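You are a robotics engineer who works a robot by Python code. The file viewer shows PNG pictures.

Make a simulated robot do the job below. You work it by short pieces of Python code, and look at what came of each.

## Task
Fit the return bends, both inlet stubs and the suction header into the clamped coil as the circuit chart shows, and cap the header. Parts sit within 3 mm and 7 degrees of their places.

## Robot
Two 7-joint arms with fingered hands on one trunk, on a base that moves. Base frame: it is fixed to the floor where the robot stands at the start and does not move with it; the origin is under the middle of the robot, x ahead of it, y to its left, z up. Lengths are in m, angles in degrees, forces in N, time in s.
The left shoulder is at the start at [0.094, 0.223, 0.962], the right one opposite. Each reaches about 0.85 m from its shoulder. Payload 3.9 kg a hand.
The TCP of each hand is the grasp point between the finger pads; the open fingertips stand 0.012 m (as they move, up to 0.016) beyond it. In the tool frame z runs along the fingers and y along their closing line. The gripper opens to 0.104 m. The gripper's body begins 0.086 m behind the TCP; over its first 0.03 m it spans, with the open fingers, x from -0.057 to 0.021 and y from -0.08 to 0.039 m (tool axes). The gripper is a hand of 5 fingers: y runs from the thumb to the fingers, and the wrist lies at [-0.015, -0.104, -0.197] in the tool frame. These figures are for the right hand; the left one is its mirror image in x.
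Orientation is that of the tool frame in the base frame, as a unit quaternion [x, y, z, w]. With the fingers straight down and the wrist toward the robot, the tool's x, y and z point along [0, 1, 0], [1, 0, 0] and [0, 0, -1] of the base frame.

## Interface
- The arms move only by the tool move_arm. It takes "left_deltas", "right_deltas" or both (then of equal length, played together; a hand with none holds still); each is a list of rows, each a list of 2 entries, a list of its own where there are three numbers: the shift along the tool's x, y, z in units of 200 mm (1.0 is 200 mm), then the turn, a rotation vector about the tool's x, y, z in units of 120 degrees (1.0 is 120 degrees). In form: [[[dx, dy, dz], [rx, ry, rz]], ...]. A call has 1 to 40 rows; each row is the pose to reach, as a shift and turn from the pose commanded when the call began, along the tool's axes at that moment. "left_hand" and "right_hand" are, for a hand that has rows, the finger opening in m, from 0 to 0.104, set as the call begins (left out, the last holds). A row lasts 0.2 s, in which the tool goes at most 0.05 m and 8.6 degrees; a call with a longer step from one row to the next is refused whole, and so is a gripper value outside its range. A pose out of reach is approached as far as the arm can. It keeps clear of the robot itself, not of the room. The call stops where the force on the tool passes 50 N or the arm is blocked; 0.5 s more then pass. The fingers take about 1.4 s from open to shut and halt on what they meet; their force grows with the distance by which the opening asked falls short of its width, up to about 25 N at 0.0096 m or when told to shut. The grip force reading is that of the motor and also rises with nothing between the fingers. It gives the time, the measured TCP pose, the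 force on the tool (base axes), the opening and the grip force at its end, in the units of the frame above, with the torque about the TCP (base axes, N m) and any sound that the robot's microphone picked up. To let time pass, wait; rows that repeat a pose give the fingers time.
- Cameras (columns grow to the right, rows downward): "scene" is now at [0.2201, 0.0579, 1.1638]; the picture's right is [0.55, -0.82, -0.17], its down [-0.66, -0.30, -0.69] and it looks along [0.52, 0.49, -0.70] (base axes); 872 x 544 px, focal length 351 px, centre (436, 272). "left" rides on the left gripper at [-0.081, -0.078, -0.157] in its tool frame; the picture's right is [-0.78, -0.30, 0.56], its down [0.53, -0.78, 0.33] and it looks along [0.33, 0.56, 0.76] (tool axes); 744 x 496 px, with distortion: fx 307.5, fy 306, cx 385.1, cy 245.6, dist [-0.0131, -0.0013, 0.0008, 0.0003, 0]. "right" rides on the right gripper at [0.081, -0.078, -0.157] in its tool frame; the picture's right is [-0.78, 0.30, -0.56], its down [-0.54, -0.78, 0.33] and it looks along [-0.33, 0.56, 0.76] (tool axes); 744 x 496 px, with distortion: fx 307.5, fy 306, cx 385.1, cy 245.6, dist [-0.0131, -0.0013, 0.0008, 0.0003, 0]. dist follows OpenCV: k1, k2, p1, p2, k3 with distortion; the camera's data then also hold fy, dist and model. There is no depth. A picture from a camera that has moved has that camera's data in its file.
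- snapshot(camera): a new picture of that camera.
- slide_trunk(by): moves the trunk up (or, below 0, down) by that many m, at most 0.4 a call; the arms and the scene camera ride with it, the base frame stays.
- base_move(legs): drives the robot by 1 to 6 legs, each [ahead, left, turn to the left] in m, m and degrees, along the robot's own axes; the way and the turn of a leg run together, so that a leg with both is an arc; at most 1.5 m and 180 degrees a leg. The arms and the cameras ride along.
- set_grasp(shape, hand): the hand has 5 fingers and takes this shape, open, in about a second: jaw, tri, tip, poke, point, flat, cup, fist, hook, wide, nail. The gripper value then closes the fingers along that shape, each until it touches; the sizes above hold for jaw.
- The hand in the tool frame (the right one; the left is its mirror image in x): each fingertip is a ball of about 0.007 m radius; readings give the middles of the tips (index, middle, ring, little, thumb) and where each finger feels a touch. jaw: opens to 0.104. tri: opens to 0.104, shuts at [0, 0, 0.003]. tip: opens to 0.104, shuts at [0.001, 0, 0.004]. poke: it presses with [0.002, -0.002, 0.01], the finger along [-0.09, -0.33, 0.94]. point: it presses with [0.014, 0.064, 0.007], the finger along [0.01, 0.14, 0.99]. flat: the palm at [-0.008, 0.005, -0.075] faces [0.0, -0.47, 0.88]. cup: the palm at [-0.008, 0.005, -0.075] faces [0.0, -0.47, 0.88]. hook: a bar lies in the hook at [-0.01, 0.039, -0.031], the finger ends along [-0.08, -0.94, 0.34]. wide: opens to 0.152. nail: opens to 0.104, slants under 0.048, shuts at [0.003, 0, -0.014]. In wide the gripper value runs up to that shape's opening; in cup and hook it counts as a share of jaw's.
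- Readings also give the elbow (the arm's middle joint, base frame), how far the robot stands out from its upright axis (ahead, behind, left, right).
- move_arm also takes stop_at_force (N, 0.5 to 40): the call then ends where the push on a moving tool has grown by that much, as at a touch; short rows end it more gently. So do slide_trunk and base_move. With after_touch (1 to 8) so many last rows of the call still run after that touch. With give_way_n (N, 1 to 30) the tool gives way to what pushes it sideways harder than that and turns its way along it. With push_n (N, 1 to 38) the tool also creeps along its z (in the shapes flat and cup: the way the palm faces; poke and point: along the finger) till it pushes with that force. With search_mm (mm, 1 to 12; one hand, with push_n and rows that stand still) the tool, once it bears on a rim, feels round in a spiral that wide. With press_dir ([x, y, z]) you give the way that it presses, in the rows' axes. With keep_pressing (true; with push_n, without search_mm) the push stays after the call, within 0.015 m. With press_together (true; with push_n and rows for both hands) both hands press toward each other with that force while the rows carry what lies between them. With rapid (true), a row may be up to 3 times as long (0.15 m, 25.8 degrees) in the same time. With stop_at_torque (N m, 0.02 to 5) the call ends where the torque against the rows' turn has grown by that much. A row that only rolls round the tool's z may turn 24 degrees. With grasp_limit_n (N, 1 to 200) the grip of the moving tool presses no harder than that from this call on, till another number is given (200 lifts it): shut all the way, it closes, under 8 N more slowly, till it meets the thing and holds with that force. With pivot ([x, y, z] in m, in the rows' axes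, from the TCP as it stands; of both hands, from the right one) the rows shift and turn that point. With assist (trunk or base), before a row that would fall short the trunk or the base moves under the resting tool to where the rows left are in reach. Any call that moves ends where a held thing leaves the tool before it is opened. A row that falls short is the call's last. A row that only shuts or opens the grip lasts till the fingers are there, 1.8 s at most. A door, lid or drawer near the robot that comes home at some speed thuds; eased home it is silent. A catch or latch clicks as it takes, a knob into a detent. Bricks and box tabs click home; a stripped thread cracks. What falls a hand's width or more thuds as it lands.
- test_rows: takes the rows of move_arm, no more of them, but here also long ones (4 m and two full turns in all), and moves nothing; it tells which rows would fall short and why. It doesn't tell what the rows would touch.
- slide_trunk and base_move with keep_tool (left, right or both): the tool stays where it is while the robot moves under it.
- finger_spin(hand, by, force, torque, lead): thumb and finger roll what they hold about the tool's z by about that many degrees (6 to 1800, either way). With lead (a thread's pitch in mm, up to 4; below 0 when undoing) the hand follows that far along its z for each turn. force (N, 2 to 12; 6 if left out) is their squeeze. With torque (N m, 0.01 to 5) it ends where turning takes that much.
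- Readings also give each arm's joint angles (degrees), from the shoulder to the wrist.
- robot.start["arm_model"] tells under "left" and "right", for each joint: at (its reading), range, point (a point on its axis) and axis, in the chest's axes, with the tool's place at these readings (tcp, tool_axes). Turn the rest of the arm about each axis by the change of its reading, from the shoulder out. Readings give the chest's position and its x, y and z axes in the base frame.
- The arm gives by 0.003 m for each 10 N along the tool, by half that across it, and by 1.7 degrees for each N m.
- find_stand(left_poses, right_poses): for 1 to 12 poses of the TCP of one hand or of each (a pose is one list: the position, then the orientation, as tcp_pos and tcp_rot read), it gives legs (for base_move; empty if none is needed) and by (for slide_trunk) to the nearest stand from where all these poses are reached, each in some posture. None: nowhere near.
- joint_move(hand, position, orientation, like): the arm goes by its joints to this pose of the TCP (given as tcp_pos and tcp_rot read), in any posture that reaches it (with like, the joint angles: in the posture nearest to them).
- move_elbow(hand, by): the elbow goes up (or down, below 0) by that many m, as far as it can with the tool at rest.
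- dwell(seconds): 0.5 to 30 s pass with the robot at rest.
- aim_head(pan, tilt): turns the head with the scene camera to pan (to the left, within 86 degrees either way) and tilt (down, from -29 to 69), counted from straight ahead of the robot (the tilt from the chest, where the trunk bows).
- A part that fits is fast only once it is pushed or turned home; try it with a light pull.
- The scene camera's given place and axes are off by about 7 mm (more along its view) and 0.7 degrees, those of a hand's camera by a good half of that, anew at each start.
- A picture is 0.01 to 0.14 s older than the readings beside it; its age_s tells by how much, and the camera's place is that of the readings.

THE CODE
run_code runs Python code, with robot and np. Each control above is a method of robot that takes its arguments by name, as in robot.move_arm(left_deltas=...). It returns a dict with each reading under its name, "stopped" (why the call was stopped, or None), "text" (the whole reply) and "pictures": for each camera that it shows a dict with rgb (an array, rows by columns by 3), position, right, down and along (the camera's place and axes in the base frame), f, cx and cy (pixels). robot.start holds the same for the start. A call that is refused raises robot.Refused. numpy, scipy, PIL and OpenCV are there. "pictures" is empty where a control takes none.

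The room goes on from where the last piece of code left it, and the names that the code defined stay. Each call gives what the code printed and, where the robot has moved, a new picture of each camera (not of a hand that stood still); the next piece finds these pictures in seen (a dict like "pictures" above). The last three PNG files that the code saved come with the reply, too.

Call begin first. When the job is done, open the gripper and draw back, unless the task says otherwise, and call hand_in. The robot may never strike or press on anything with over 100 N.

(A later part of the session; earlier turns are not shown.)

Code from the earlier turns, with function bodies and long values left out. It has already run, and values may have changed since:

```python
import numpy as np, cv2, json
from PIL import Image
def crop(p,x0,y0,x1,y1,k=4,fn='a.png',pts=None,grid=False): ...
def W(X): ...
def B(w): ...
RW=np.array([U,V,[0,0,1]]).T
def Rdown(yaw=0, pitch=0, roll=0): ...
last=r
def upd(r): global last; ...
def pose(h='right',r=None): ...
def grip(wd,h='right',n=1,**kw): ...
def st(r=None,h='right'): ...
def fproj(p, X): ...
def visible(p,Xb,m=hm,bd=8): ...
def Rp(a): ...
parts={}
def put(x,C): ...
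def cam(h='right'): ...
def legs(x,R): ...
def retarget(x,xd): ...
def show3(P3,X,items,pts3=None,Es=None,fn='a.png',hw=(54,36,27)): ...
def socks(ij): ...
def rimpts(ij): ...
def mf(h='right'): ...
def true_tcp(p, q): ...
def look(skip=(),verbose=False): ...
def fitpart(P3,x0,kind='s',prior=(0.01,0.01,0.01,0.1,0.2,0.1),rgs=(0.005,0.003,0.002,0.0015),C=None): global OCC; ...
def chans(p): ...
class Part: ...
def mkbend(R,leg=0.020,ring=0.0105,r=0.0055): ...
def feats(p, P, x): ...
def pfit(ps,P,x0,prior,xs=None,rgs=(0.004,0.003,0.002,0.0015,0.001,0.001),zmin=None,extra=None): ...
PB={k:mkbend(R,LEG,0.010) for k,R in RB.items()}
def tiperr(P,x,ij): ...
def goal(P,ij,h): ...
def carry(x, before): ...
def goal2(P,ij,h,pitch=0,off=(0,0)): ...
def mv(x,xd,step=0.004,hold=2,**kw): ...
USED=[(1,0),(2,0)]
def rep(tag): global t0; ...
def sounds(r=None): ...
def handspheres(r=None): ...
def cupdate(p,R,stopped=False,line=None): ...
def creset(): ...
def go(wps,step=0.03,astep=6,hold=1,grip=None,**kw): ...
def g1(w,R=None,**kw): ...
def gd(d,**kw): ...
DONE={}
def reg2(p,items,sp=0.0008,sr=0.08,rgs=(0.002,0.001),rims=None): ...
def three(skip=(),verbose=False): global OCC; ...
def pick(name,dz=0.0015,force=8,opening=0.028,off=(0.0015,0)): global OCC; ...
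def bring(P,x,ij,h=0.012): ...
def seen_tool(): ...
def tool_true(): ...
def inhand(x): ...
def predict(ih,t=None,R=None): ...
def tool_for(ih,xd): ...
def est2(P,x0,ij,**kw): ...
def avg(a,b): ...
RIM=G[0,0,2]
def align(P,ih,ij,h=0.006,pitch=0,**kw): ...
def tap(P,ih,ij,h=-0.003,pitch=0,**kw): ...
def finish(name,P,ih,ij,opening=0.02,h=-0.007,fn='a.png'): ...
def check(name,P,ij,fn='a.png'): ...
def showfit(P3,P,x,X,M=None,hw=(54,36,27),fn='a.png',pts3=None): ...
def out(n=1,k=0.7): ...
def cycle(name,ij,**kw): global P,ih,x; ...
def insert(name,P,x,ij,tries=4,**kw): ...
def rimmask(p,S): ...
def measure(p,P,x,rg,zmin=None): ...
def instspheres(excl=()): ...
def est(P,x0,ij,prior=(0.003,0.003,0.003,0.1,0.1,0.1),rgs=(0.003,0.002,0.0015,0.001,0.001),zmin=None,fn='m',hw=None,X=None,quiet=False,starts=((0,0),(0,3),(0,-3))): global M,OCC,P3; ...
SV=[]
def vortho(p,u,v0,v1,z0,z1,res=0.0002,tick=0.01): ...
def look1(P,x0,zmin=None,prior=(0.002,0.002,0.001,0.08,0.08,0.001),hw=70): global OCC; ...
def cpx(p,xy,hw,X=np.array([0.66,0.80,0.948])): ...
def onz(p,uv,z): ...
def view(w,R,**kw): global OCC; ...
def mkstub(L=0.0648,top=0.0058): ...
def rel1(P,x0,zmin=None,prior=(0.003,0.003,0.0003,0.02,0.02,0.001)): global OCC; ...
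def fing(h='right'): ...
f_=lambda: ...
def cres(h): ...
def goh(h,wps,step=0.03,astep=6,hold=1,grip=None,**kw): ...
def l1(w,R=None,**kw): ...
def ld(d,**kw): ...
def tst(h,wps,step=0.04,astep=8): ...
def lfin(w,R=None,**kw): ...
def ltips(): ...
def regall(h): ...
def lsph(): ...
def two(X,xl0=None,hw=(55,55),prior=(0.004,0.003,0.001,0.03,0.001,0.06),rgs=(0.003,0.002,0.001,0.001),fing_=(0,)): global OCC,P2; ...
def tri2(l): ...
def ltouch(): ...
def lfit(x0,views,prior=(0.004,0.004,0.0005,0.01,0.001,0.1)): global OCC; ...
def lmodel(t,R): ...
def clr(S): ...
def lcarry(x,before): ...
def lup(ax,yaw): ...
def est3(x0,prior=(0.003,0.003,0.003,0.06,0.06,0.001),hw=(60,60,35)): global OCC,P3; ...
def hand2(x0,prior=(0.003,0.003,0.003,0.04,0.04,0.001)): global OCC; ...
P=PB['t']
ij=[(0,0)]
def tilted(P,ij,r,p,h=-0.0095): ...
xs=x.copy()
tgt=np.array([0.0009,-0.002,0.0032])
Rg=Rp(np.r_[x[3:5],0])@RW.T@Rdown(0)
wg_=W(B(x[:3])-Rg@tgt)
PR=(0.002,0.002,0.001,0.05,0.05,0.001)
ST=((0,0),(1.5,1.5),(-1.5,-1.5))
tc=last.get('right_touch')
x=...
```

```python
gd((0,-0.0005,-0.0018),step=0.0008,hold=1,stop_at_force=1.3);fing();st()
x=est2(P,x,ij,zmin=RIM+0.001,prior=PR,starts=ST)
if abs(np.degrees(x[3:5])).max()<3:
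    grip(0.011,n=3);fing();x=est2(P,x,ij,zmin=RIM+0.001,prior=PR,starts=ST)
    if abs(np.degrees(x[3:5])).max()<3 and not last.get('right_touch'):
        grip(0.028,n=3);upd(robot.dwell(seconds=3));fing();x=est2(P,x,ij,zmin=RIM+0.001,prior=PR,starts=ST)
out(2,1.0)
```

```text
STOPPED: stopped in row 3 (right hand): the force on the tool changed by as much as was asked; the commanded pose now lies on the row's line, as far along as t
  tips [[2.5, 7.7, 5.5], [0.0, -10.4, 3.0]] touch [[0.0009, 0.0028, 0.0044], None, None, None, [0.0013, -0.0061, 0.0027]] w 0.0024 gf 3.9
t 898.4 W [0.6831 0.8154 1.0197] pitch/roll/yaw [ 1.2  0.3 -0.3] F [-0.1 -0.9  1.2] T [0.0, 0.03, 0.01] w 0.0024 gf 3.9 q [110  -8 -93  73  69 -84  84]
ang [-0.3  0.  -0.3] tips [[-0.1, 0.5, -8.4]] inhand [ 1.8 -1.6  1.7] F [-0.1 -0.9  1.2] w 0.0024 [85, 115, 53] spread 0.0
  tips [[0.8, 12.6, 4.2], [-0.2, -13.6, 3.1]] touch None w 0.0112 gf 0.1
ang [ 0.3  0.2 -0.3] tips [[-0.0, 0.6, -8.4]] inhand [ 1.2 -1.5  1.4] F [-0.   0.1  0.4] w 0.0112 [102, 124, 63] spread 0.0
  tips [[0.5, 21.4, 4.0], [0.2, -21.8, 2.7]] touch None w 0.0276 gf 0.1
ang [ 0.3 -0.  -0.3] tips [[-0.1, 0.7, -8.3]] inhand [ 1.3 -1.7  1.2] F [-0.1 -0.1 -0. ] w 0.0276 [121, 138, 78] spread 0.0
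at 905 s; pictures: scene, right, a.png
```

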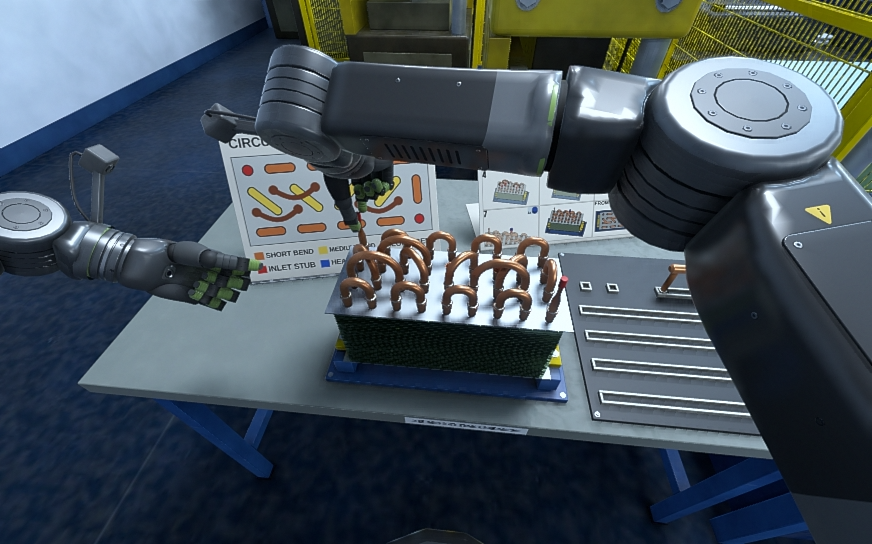

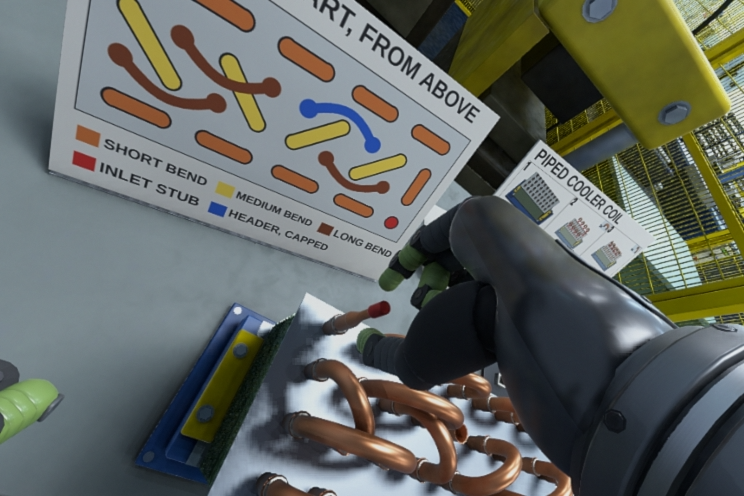

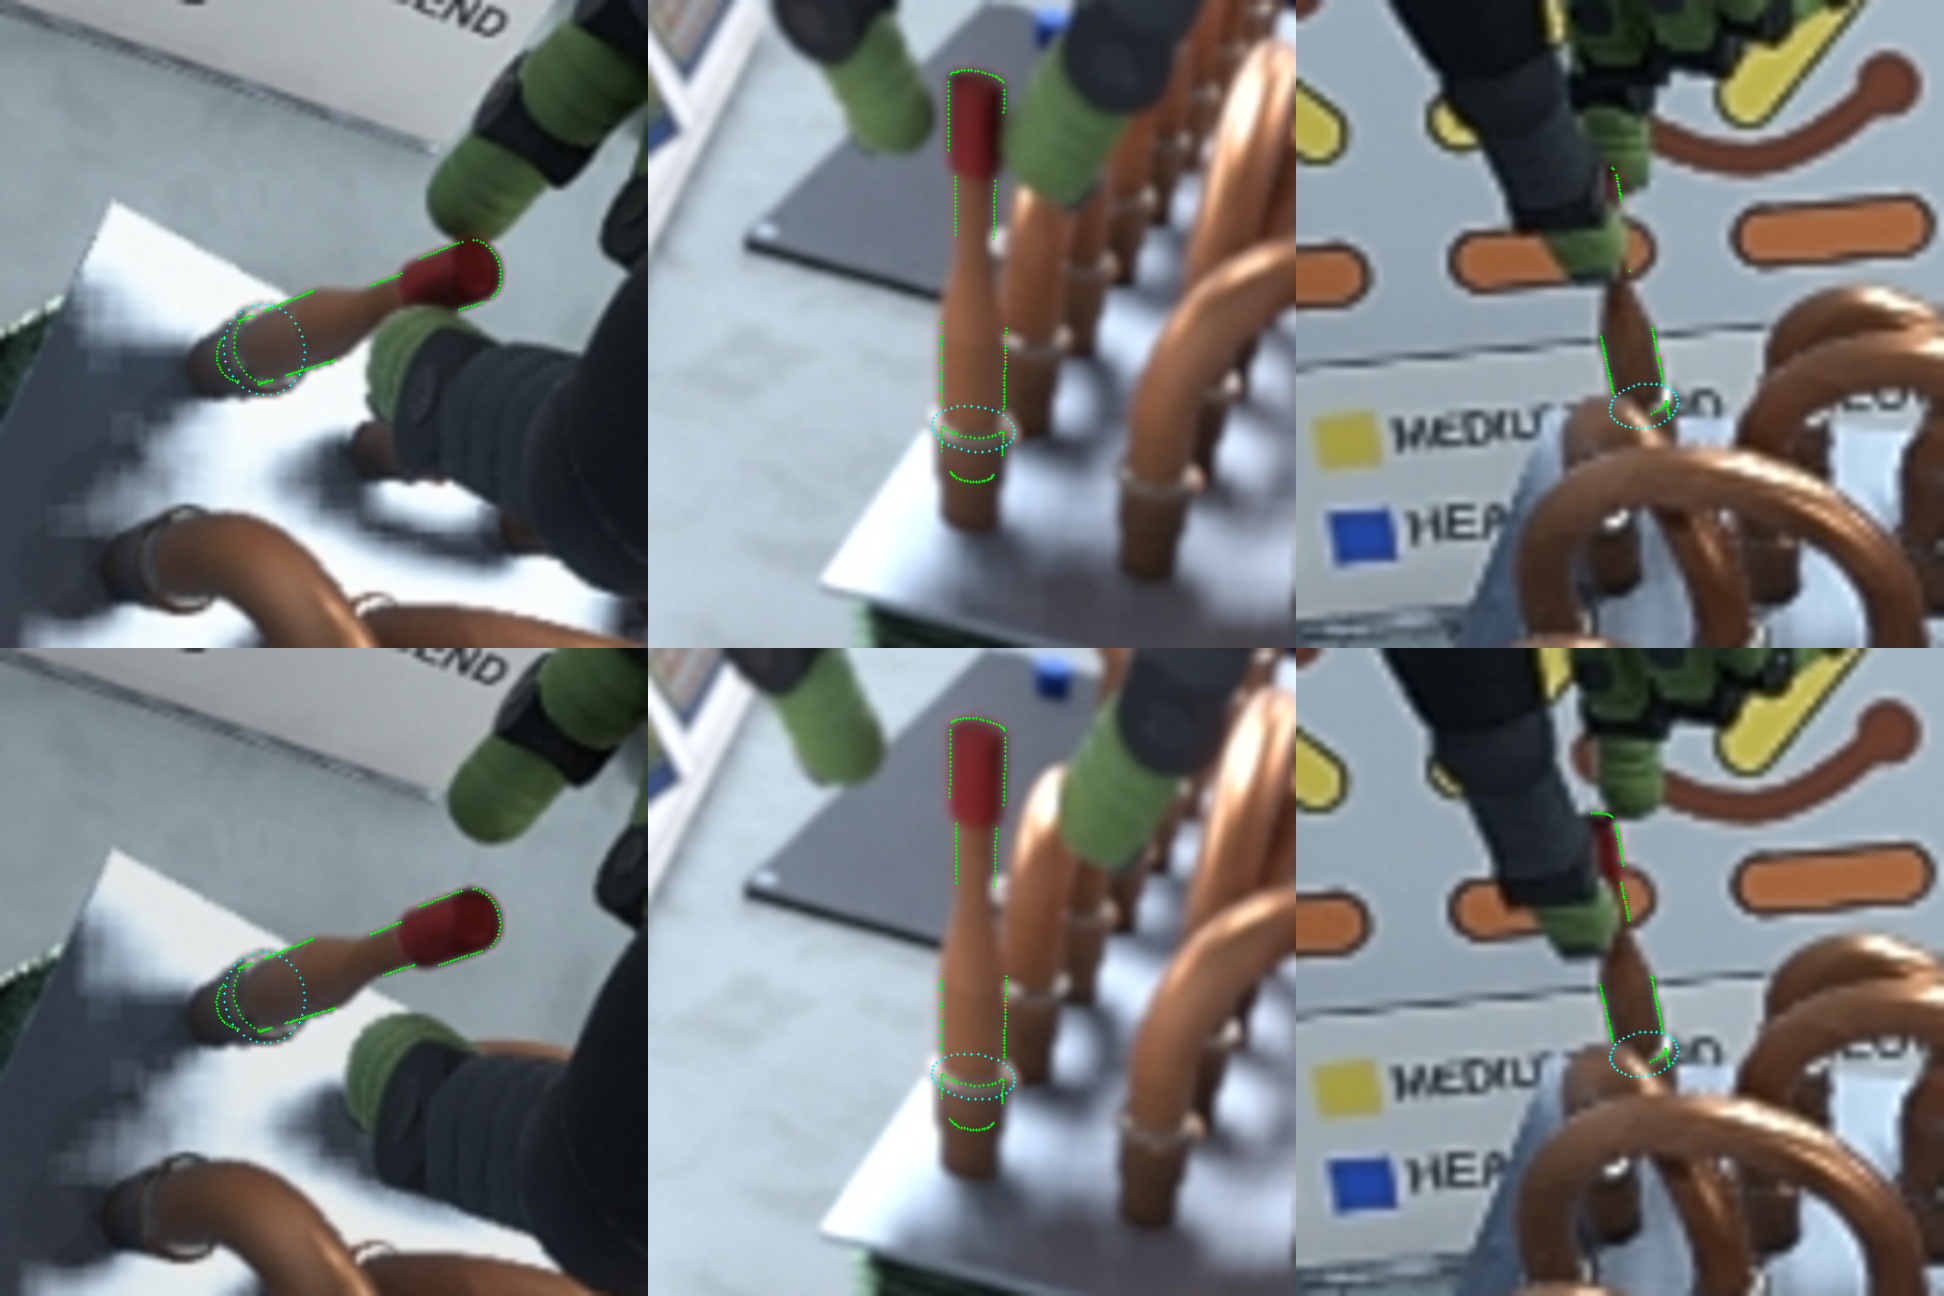

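```python
gd((0,0,0.04),step=0.008,hold=2);x=est2(P,x,ij,zmin=RIM+0.001,prior=PR,starts=ST)
DONE['t0']=(P,goal2(P,ij,-0.0084),ij);USED.extend(ij);DONE['t1']=(P,goal2(P,[(8,3)],-0.0084),[(8,3)])
def mkhead(Lg=0.0733,hb=0.050,rb=0.008,rp=0.0075,top=0.0388):
    z=np.arange(-Lg+0.0007,-rb+0.002,0.0007);h=z+Lg;rl=np.interp(h,[0,0.0025,1],[0.0042,0.0055,0.0055])
    y=np.arange(-hb+0.002,hb-0.0019,0.0007);zp=np.arange(rb-0.002,top,0.0007)
    C=np.vstack([np.c_[0*z,0*z+s*0.035,z] for s in(1,-1)]+[np.c_[0*y,y,0*y],np.c_[0*zp,0*zp,zp]])
    r=np.r_[rl,rl,0*y+rb,0*zp+rp]
    P=Part(C,r,[((0,s*0.035,-Lg),0.0042,-1) for s in(1,-1)]+[((0,0,top),rp,1)],[((0,s*0.035,-Lg+0.0108),0.0062) for s in(1,-1)],[(0,0.035,-Lg),(0,-0.035,-Lg)])
    P.T=np.vstack([np.tile([0,0,1.],(2*len(z),1)),np.tile([0,1.,0],(len(y),1)),np.tile([0,0,1.],(len(zp),1))])
    bl=(abs(h-0.0108)<0.0022)|(h<0.003);P.bad=np.r_[bl,bl,abs(y)>hb-0.004,0*zp>1];P.core=np.r_[h>0.0055,h>0.0055,abs(y)<hb-rb,zp<top-rp]
    return P
PB['h']=mkhead();parts['h']=np.array([0.7988,0.207,0.842,0,0,0])
go([(np.array([0.68,0.80,1.11]),Rdown(0)),(np.array([0.66,0.42,1.11]),Rdown(0)),(np.array([0.76,0.22,0.99]),Rdown(0))],step=0.035,hold=2);st()
pa=cam();pa['cam']='right';OCC=None
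ps=[pa]+[s for s in SV if visible(s,B(parts['h'][:3]),None,20)]
xh,info,M=pfit(ps,PB['h'],parts['h'],(0.003,0.003,0.002,0.05,0.05,0.05),zmin=0.7795,rgs=(0.003,0.002,0.001,0.001));print(xh[:3].round(4),np.degrees(xh[3:]).round(1),info)
ims=[]
for s in ps[:6]:
    c=fproj(s,B(xh[:3]+(0,0,-0.012))[None])[0];h_=85;x0_,y0_=int(round(c[0]-h_)),int(round(c[1]-h_));k=5
    im=crop(s,x0_,y0_,x0_+2*h_,y0_+2*h_,k=k,fn=None)
    for q in fproj(s,put(xh,feats(s,PB['h'],xh)[0]))[::2]: cv2.circle(im,(int(round((q[0]-x0_+.5)*k-.5)),int(round((q[1]-y0_+.5)*k-.5))),1,(0,255,0),-1)
    ims.append(cv2.resize(im,(660,660),interpolation=cv2.INTER_AREA))
while len(ims)<6: ims.append(0*ims[0])
Image.fromarray(np.vstack([np.hstack(ims[:3]),np.hstack(ims[3:])])).save('a.png')
```

```text
ang [ 0.1 -0.1 -0.3] tips [[0.4, 0.7, -8.2]] inhand [-0.2 -0.4 39.7] F [ 0.1  0.1 -0.3] w 0.0276 [109, 144, 114] spread 0.0
t 911.6 W [0.7603 0.2215 0.9925] pitch/roll/yaw [-0.  -0.2 -0.1] F [-0.3  0.2  0.4] T [-0.03, 0.01, -0.02] w 0.0276 gf 0.0 q [ 98  64 -85  80  80 -63  17]
[0.8002 0.2073 0.842 ] [-0.  -0.3  0.3] {'n': [464, 255, 256, 520, 566, 542], 'med': [0.26, 0.13, 0.13, 0.13, 0.28, 0.25], 'sh': array([ 0.2, -0.5,  0. ,  0.1,  0.1, -0. ,  0. ,  0. , -0.1, -0.2, -0.1,  0.1,  0.2,  0.2,  0.4, -0.3,  0. ,  0.3]), 'good': np.float64(1185.2), 'sd': array([0.1, 0.1, 0.1, 0.1, 0.1, 0.1])}
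at 912 s; pictures: scene, right, a.png
```

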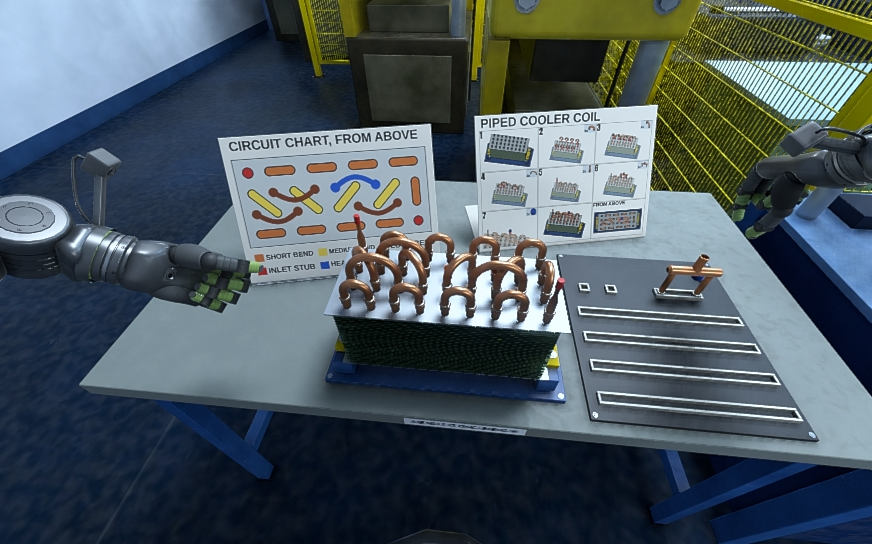

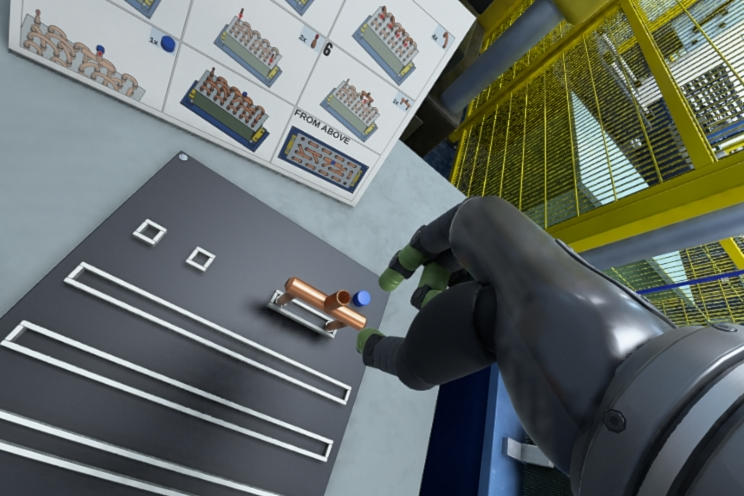

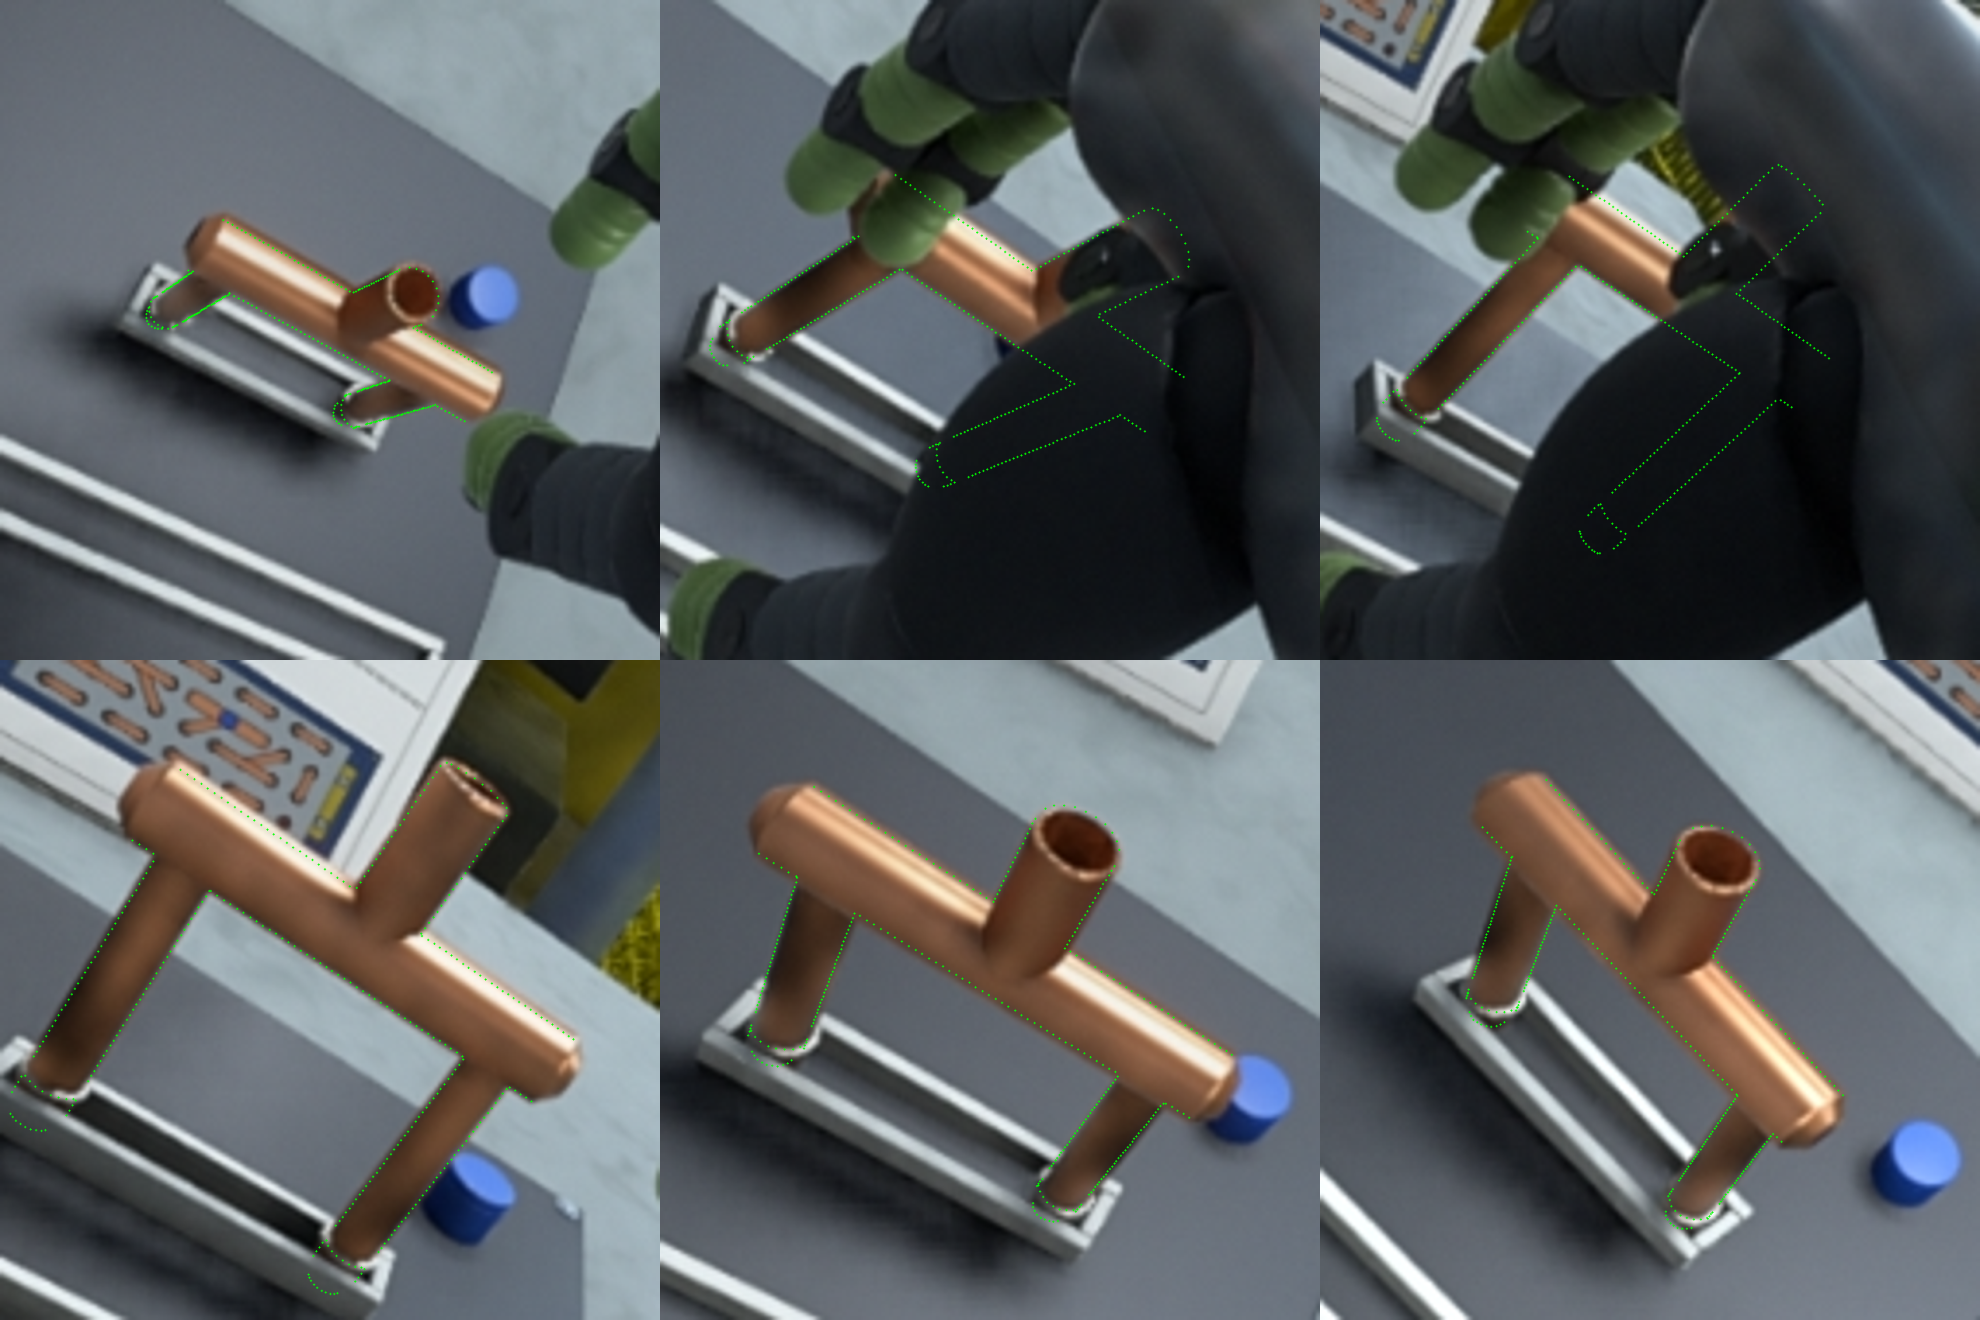

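```python
PB['h']=mkhead(Lg=0.0725);P=PB['h'];parts['h']=xh.copy()
upd(robot.set_grasp(shape='tri',hand='right'));creset()
w=xh[:3]+(0.0012,0,0.0022)
g1(w+(0,0,0.075),Rdown(0),step=0.02,hold=3,grip=0.036)
g1(w+(0,0,0.03),Rdown(0),step=0.012,hold=1,stop_at_force=3)
g1(w,Rdown(0),step=0.006,hold=2,stop_at_force=2)
for k in range(6):
    x,e,p=rel1(P,xh,0.7795,prior=(0.003,0.003,0.0003,0.005,0.005,0.005));print('header in tool',(e*1000).round(1),'tcp err',((W(pose()[0])-w)*1000).round(1),last.get('right_touch'))
    if abs(e[0])<0.0012 and abs(e[1]+0.0012)<0.001 and abs(e[2]-0.0022)<0.0009: print('ok');break
    gd((0,0,0.002),hold=0);g1(w,Rdown(0),hold=2,stop_at_force=2)
st();print(np.array(last['right_fingertips']).round(4))
c=fproj(p,B(w+(0,0,-0.01))[None])[0];a0=crop(p,c[0]-100,c[1]-100,c[0]+100,c[1]+100,k=5,fn='a.png')
```

```text
header in tool [-0.4 -0.2  2.5] tcp err [0.9 0.3 0.3] None
header in tool [0.9 0.3 3.8] tcp err [ 0.4 -0.4  1.6] None
header in tool [-1.1  0.3  1.4] tcp err [ 0.1  0.7 -0.7] None
header in tool [ 0.5 -1.   2. ] tcp err [ 0.5 -0.8 -0.2] None
ok
t 922.6 W [0.802  0.2065 0.844 ] pitch/roll/yaw [-0.  -0.2 -0. ] F [-0.5 -0.5  0.3] T [-0.01, -0.03, 0.0] w 0.0368 gf 0.0 q [ 86  57 -91  64  82 -44  12]
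[[ 0.0091  0.0246  0.004 ]
 [-0.0089  0.0253  0.0037]
 [-0.0248 -0.0077 -0.0559]
 [-0.035  -0.0081 -0.0619]
 [-0.0003 -0.0256  0.0025]]
at 923 s; pictures: scene, right, a.png
```

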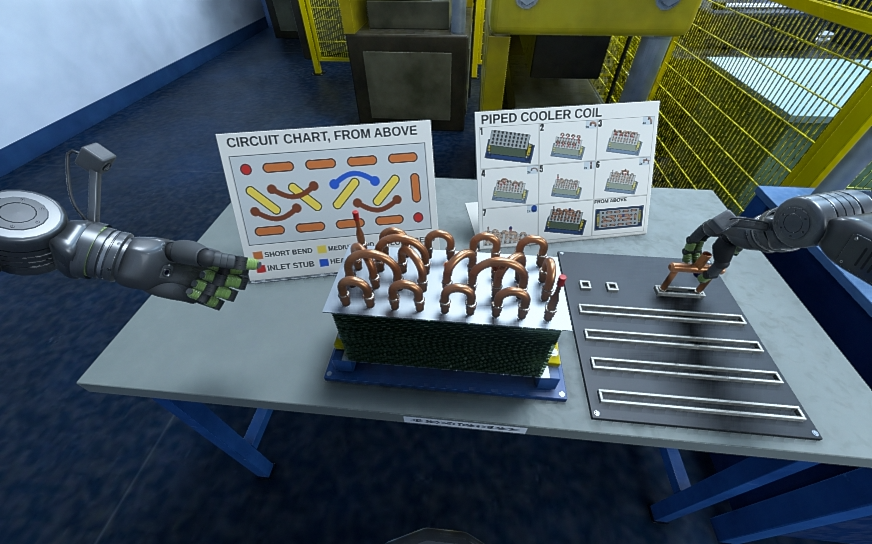

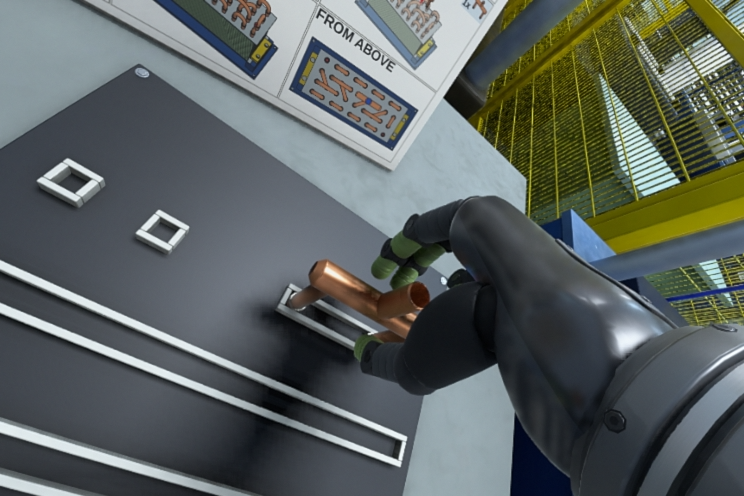

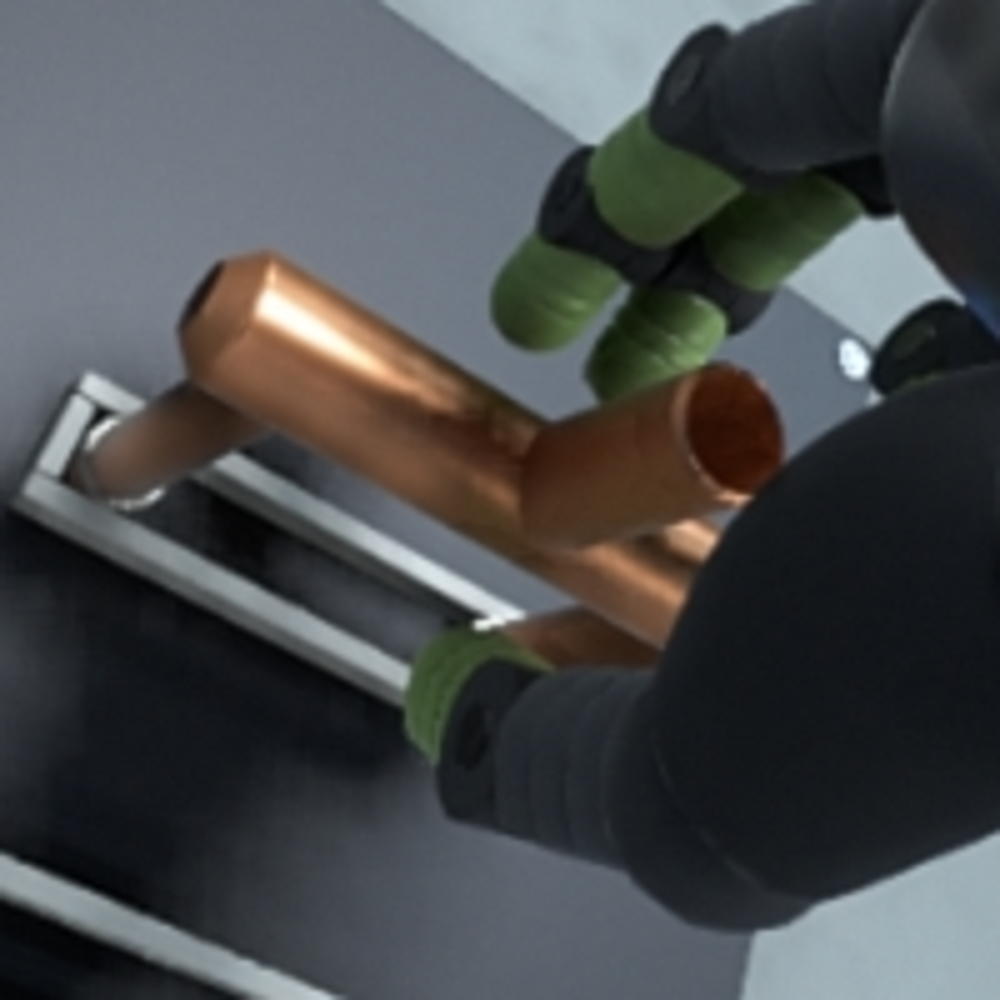

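```python
def fing3():
    f=np.array(last['right_fingertips']);print('  tips',(f[[0,1,4]]*1000).round(1).tolist(),'touch',last.get('right_touch'),'w',last['right_gripper_width'],'gf',last['right_grip_force'],'F',mf())
grip(0.0,n=2,grasp_limit_n=8);fing3();PRH=(0.002,0.002,0.001,0.05,0.08,0.05)
x,a1=look1(P,xh,0.7795,prior=PRH,hw=80);xs0=x.copy();b=pose()
gd((0,0,0.005),step=0.002,hold=2);upd(robot.dwell(seconds=3));fing3()
x,a2=look1(P,carry(xs0,b),0.7795,prior=PRH,hw=80);Image.fromarray(np.hstack([a1,a2])).save('a.png')
```

```text
tips [[7.5, 12.7, 3.9], [-8.8, 12.3, 4.2], [-0.7, -17.1, 2.7]] touch [[0.009, 0.0071, 0.0023], [-0.0095, 0.0075, 0.003], None, None, [0.0001, -0.0109, 0.0025]] w 0.0131 gf 8.0 F [ 0.  -0.   0.2]
[0.7986 0.2074 0.8424] [-1.3 -3.1 -1.3] [276] [0.25] [0.4 0.4 0.8 0.4 0.4 0.3]
  tips [[7.5, 12.7, 3.9], [-7.4, 12.1, 4.4], [-0.7, -17.1, 2.7]] touch [[0.0082, 0.0079, 0.0032], [-0.0085, 0.0066, 0.0035], None, None, [0.0005, -0.0107, 0.002]] w 0.0126 gf 7.7 F [-0.1  0.1 -0.6]
[0.7994 0.2075 0.8488] [-0.5 -1.2 -0.6] [310] [0.29] [0.4 0.4 0.8 0.3 0.2 0.3]
at 929 s; pictures: scene, right, a.png
```

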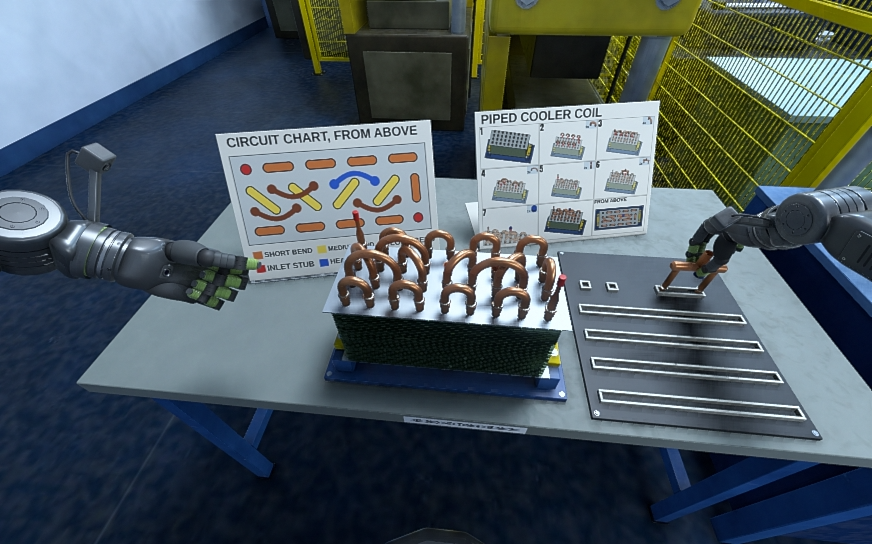

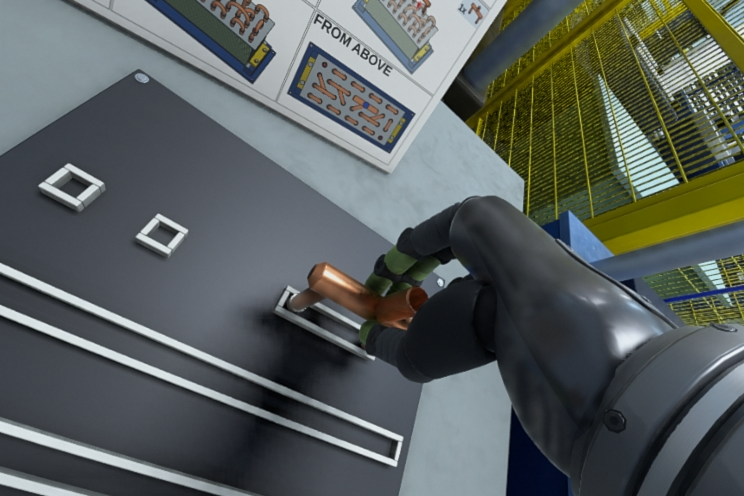

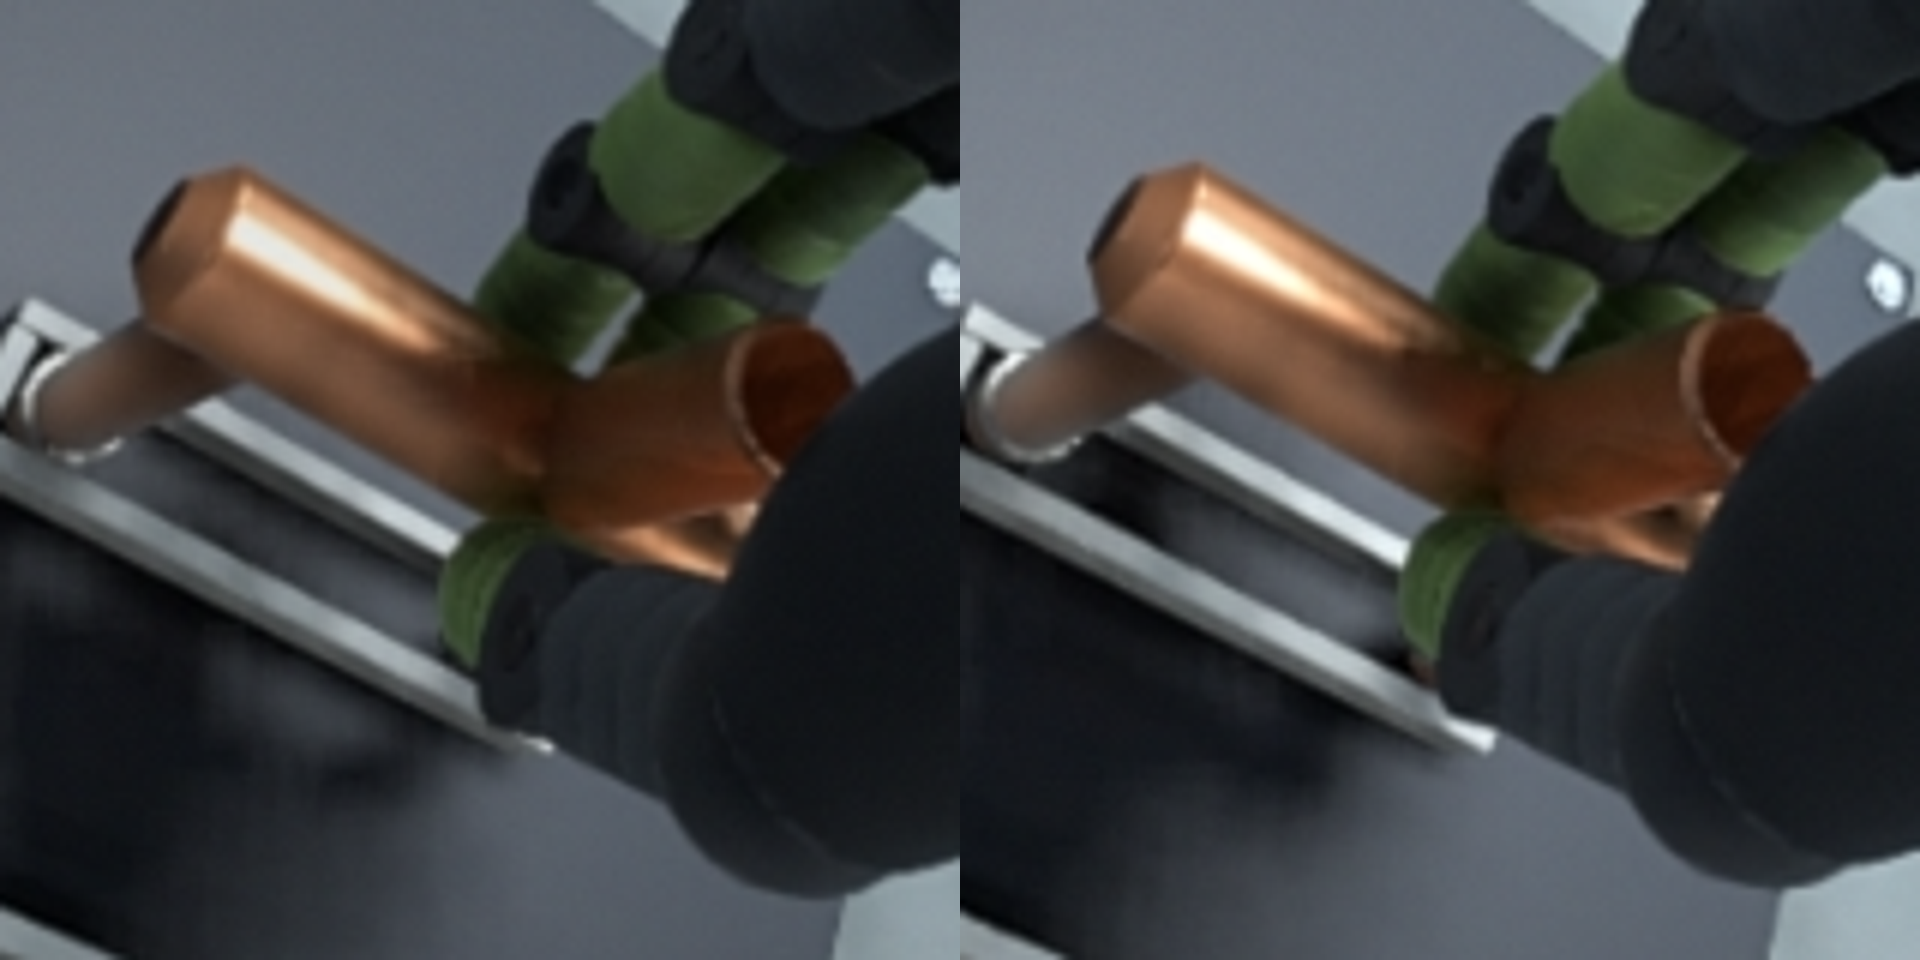

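```python
xs0=x.copy();b=pose()
gd((0,0,0.015),step=0.003,hold=2);fing3();x,a1=look1(P,carry(xs0,b),0.7795,prior=PRH,hw=80)
upd(robot.dwell(seconds=4));fing3();x,a2=look1(P,x,0.7795,prior=PRH,hw=80);Image.fromarray(np.hstack([a1,a2])).save('a.png')
ij=[(4,1),(6,1)];xd=goal2(P,ij,0.03);w,R=retarget(x,xd);print(w,np.degrees(xd[3:]))
wps=[(np.array([0.79,0.215,0.93]),Rdown(0)),(np.array([0.70,0.33,1.08]),Rdown(0)),(np.array([0.67,0.40,1.118]),Rdown(0)),(np.r_[w[:2],1.118],R),(w,R)];tst('right',wps)
```

```text
tips [[7.5, 12.7, 3.9], [-7.4, 12.1, 4.4], [-0.7, -17.1, 2.7]] touch [[0.0086, 0.0069, 0.0031], [-0.0084, 0.007, 0.0028], None, None, [0.0004, -0.0105, 0.0018]] w 0.0126 gf 8.2 F [-0.3  0.  -0.6]
[0.7981 0.2085 0.8633] [-2.3 -3.5 -1.2] [308] [0.23] [0.4 0.3 0.7 0.3 0.2 0.2]
  tips [[7.5, 12.7, 3.9], [-7.4, 12.1, 4.4], [-0.7, -17.1, 2.7]] touch [[0.0078, 0.0071, 0.0029], [-0.0081, 0.0073, 0.002], None, None, [0.0005, -0.0115, 0.0019]] w 0.0126 gf 8.0 F [ 0.   0.2 -0.5]
[0.798  0.2087 0.8634] [-2.4 -3.6 -1.2] [303] [0.24] [0.4 0.3 0.7 0.3 0.2 0.2]
[0.651  0.6411 1.0646] [0.     0.     0.2269]
every row is in reach
at 934 s; pictures: scene, right, a.png
```

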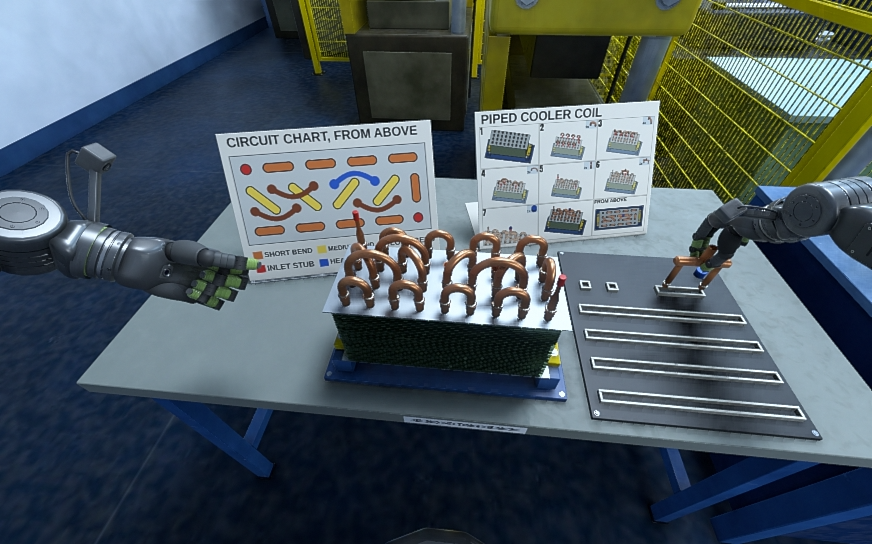

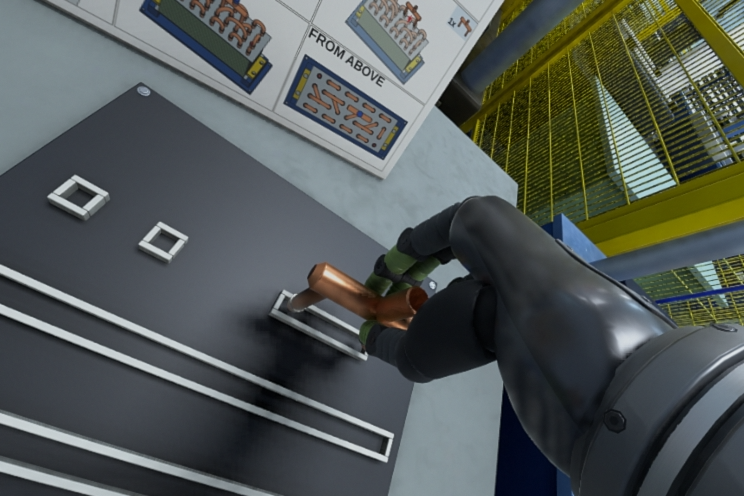

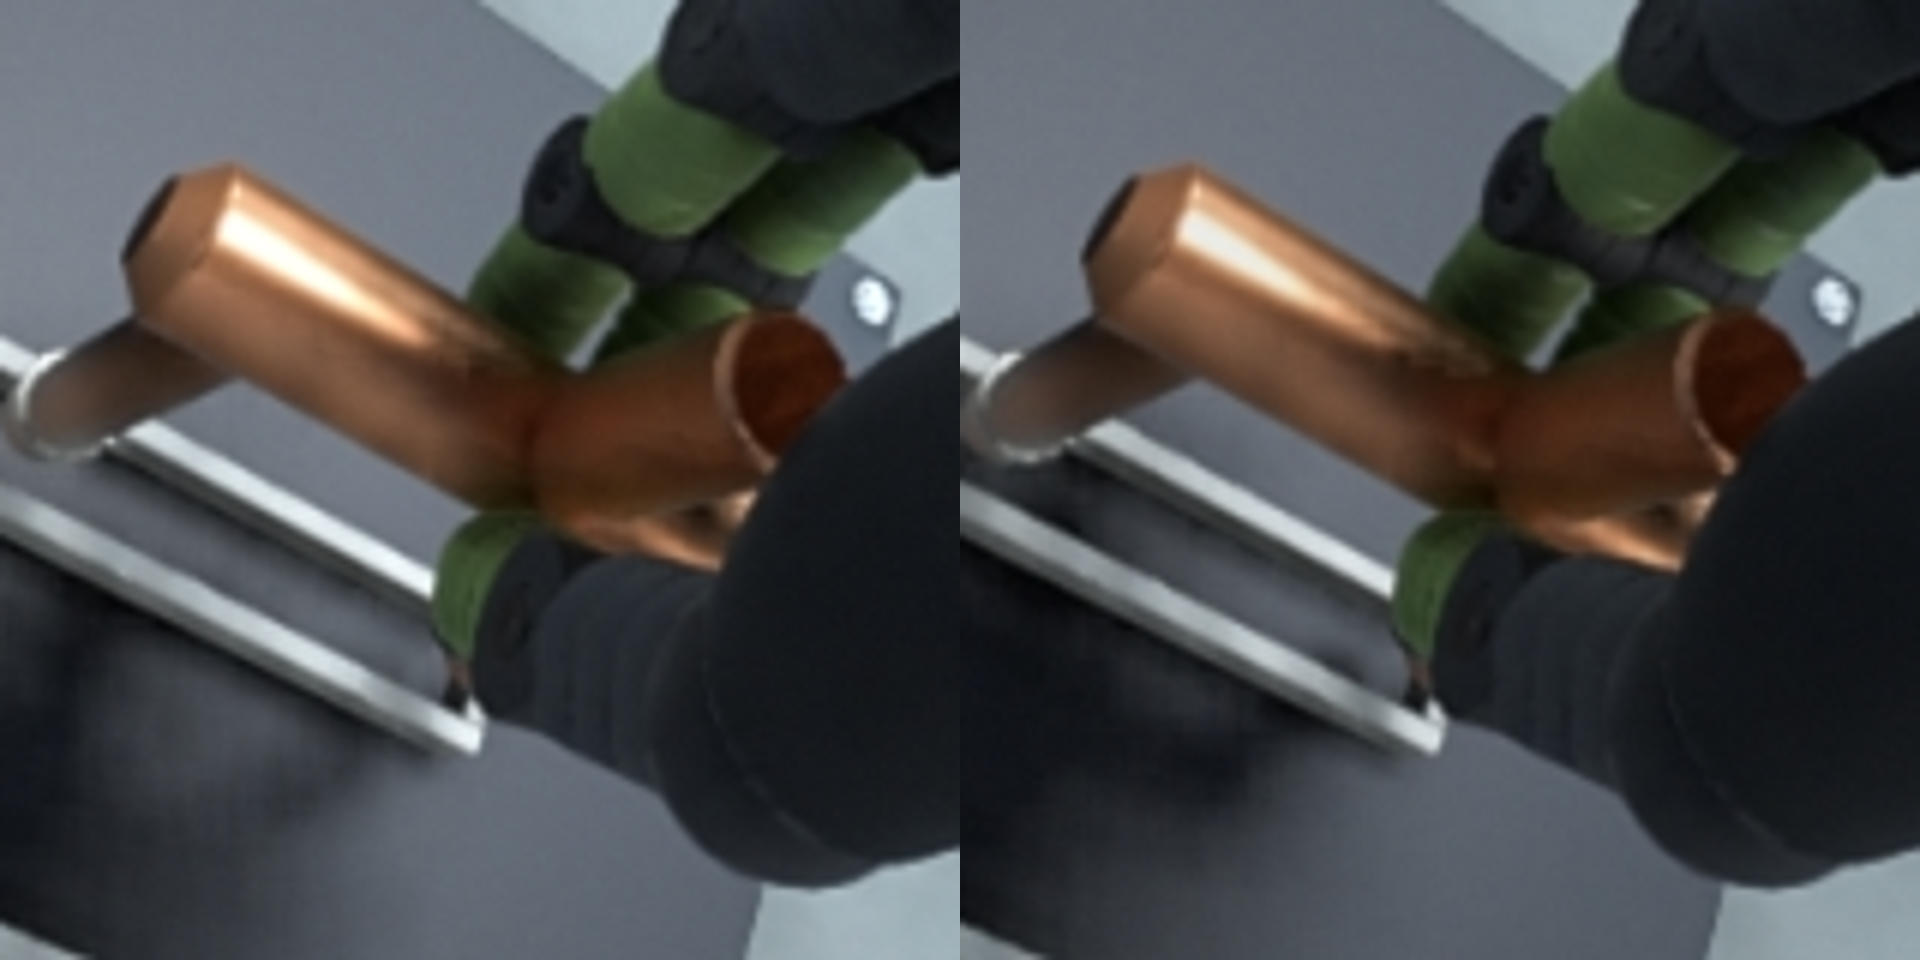

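```python
xs0=x.copy();xs0[3:]*=0.5;b=pose();w=np.array([0.6495,0.641,1.085])
go(wps[:3],step=0.02,astep=5,hold=0);fing3()
go([(np.r_[w[:2],1.118],Rdown(0))],step=0.02,hold=1);g1(w,Rdown(0),step=0.01,hold=2);st();fing3()
HWZ=((120,60,65),0.04);ST=((0,0),(0,2),(0,-2))
x=est2(P,carry(xs0,b),ij,prior=(0.003,0.003,0.003,0.06,0.08,0.05),starts=ST);out(1,1.0)
```

```text
tips [[7.5, 12.7, 3.9], [-7.4, 12.1, 4.4], [-0.4, -15.2, 2.4]] touch [[0.008, 0.0072, 0.0036], [-0.0077, 0.0067, 0.003], None, None, [0.0003, -0.0114, 0.0021]] w 0.0126 gf 8.3 F [ 0.  -0.5  0. ]
t 944.3 W [0.647  0.6394 1.0857] pitch/roll/yaw [0.4 0.5 0.1] F [-0.1  0.3 -0.3] T [0.0, -0.02, 0.03] w 0.0126 gf 8.0 q [116  23 -86 104  75 -91  82]
  tips [[7.5, 12.7, 3.9], [-7.4, 12.1, 4.4], [-0.4, -15.2, 2.4]] touch [[0.0076, 0.0067, 0.003], [-0.0081, 0.0072, 0.003], None, None, [-0.0002, -0.0113, 0.0019]] w 0.0126 gf 8.0 F [ 0.1  0.4 -1.2]
ang [-0.5 -0.9 -0.9] tips [[-1.2, -2.2, 51.1], [-2.6, -2.2, 51.7]] inhand [ 0.3 -2.8  0.3] F [ 0.1  0.4 -1.2] w 0.0126 [255, 287, 526] spread 0.1
at 944 s; pictures: scene, right, a.png
```

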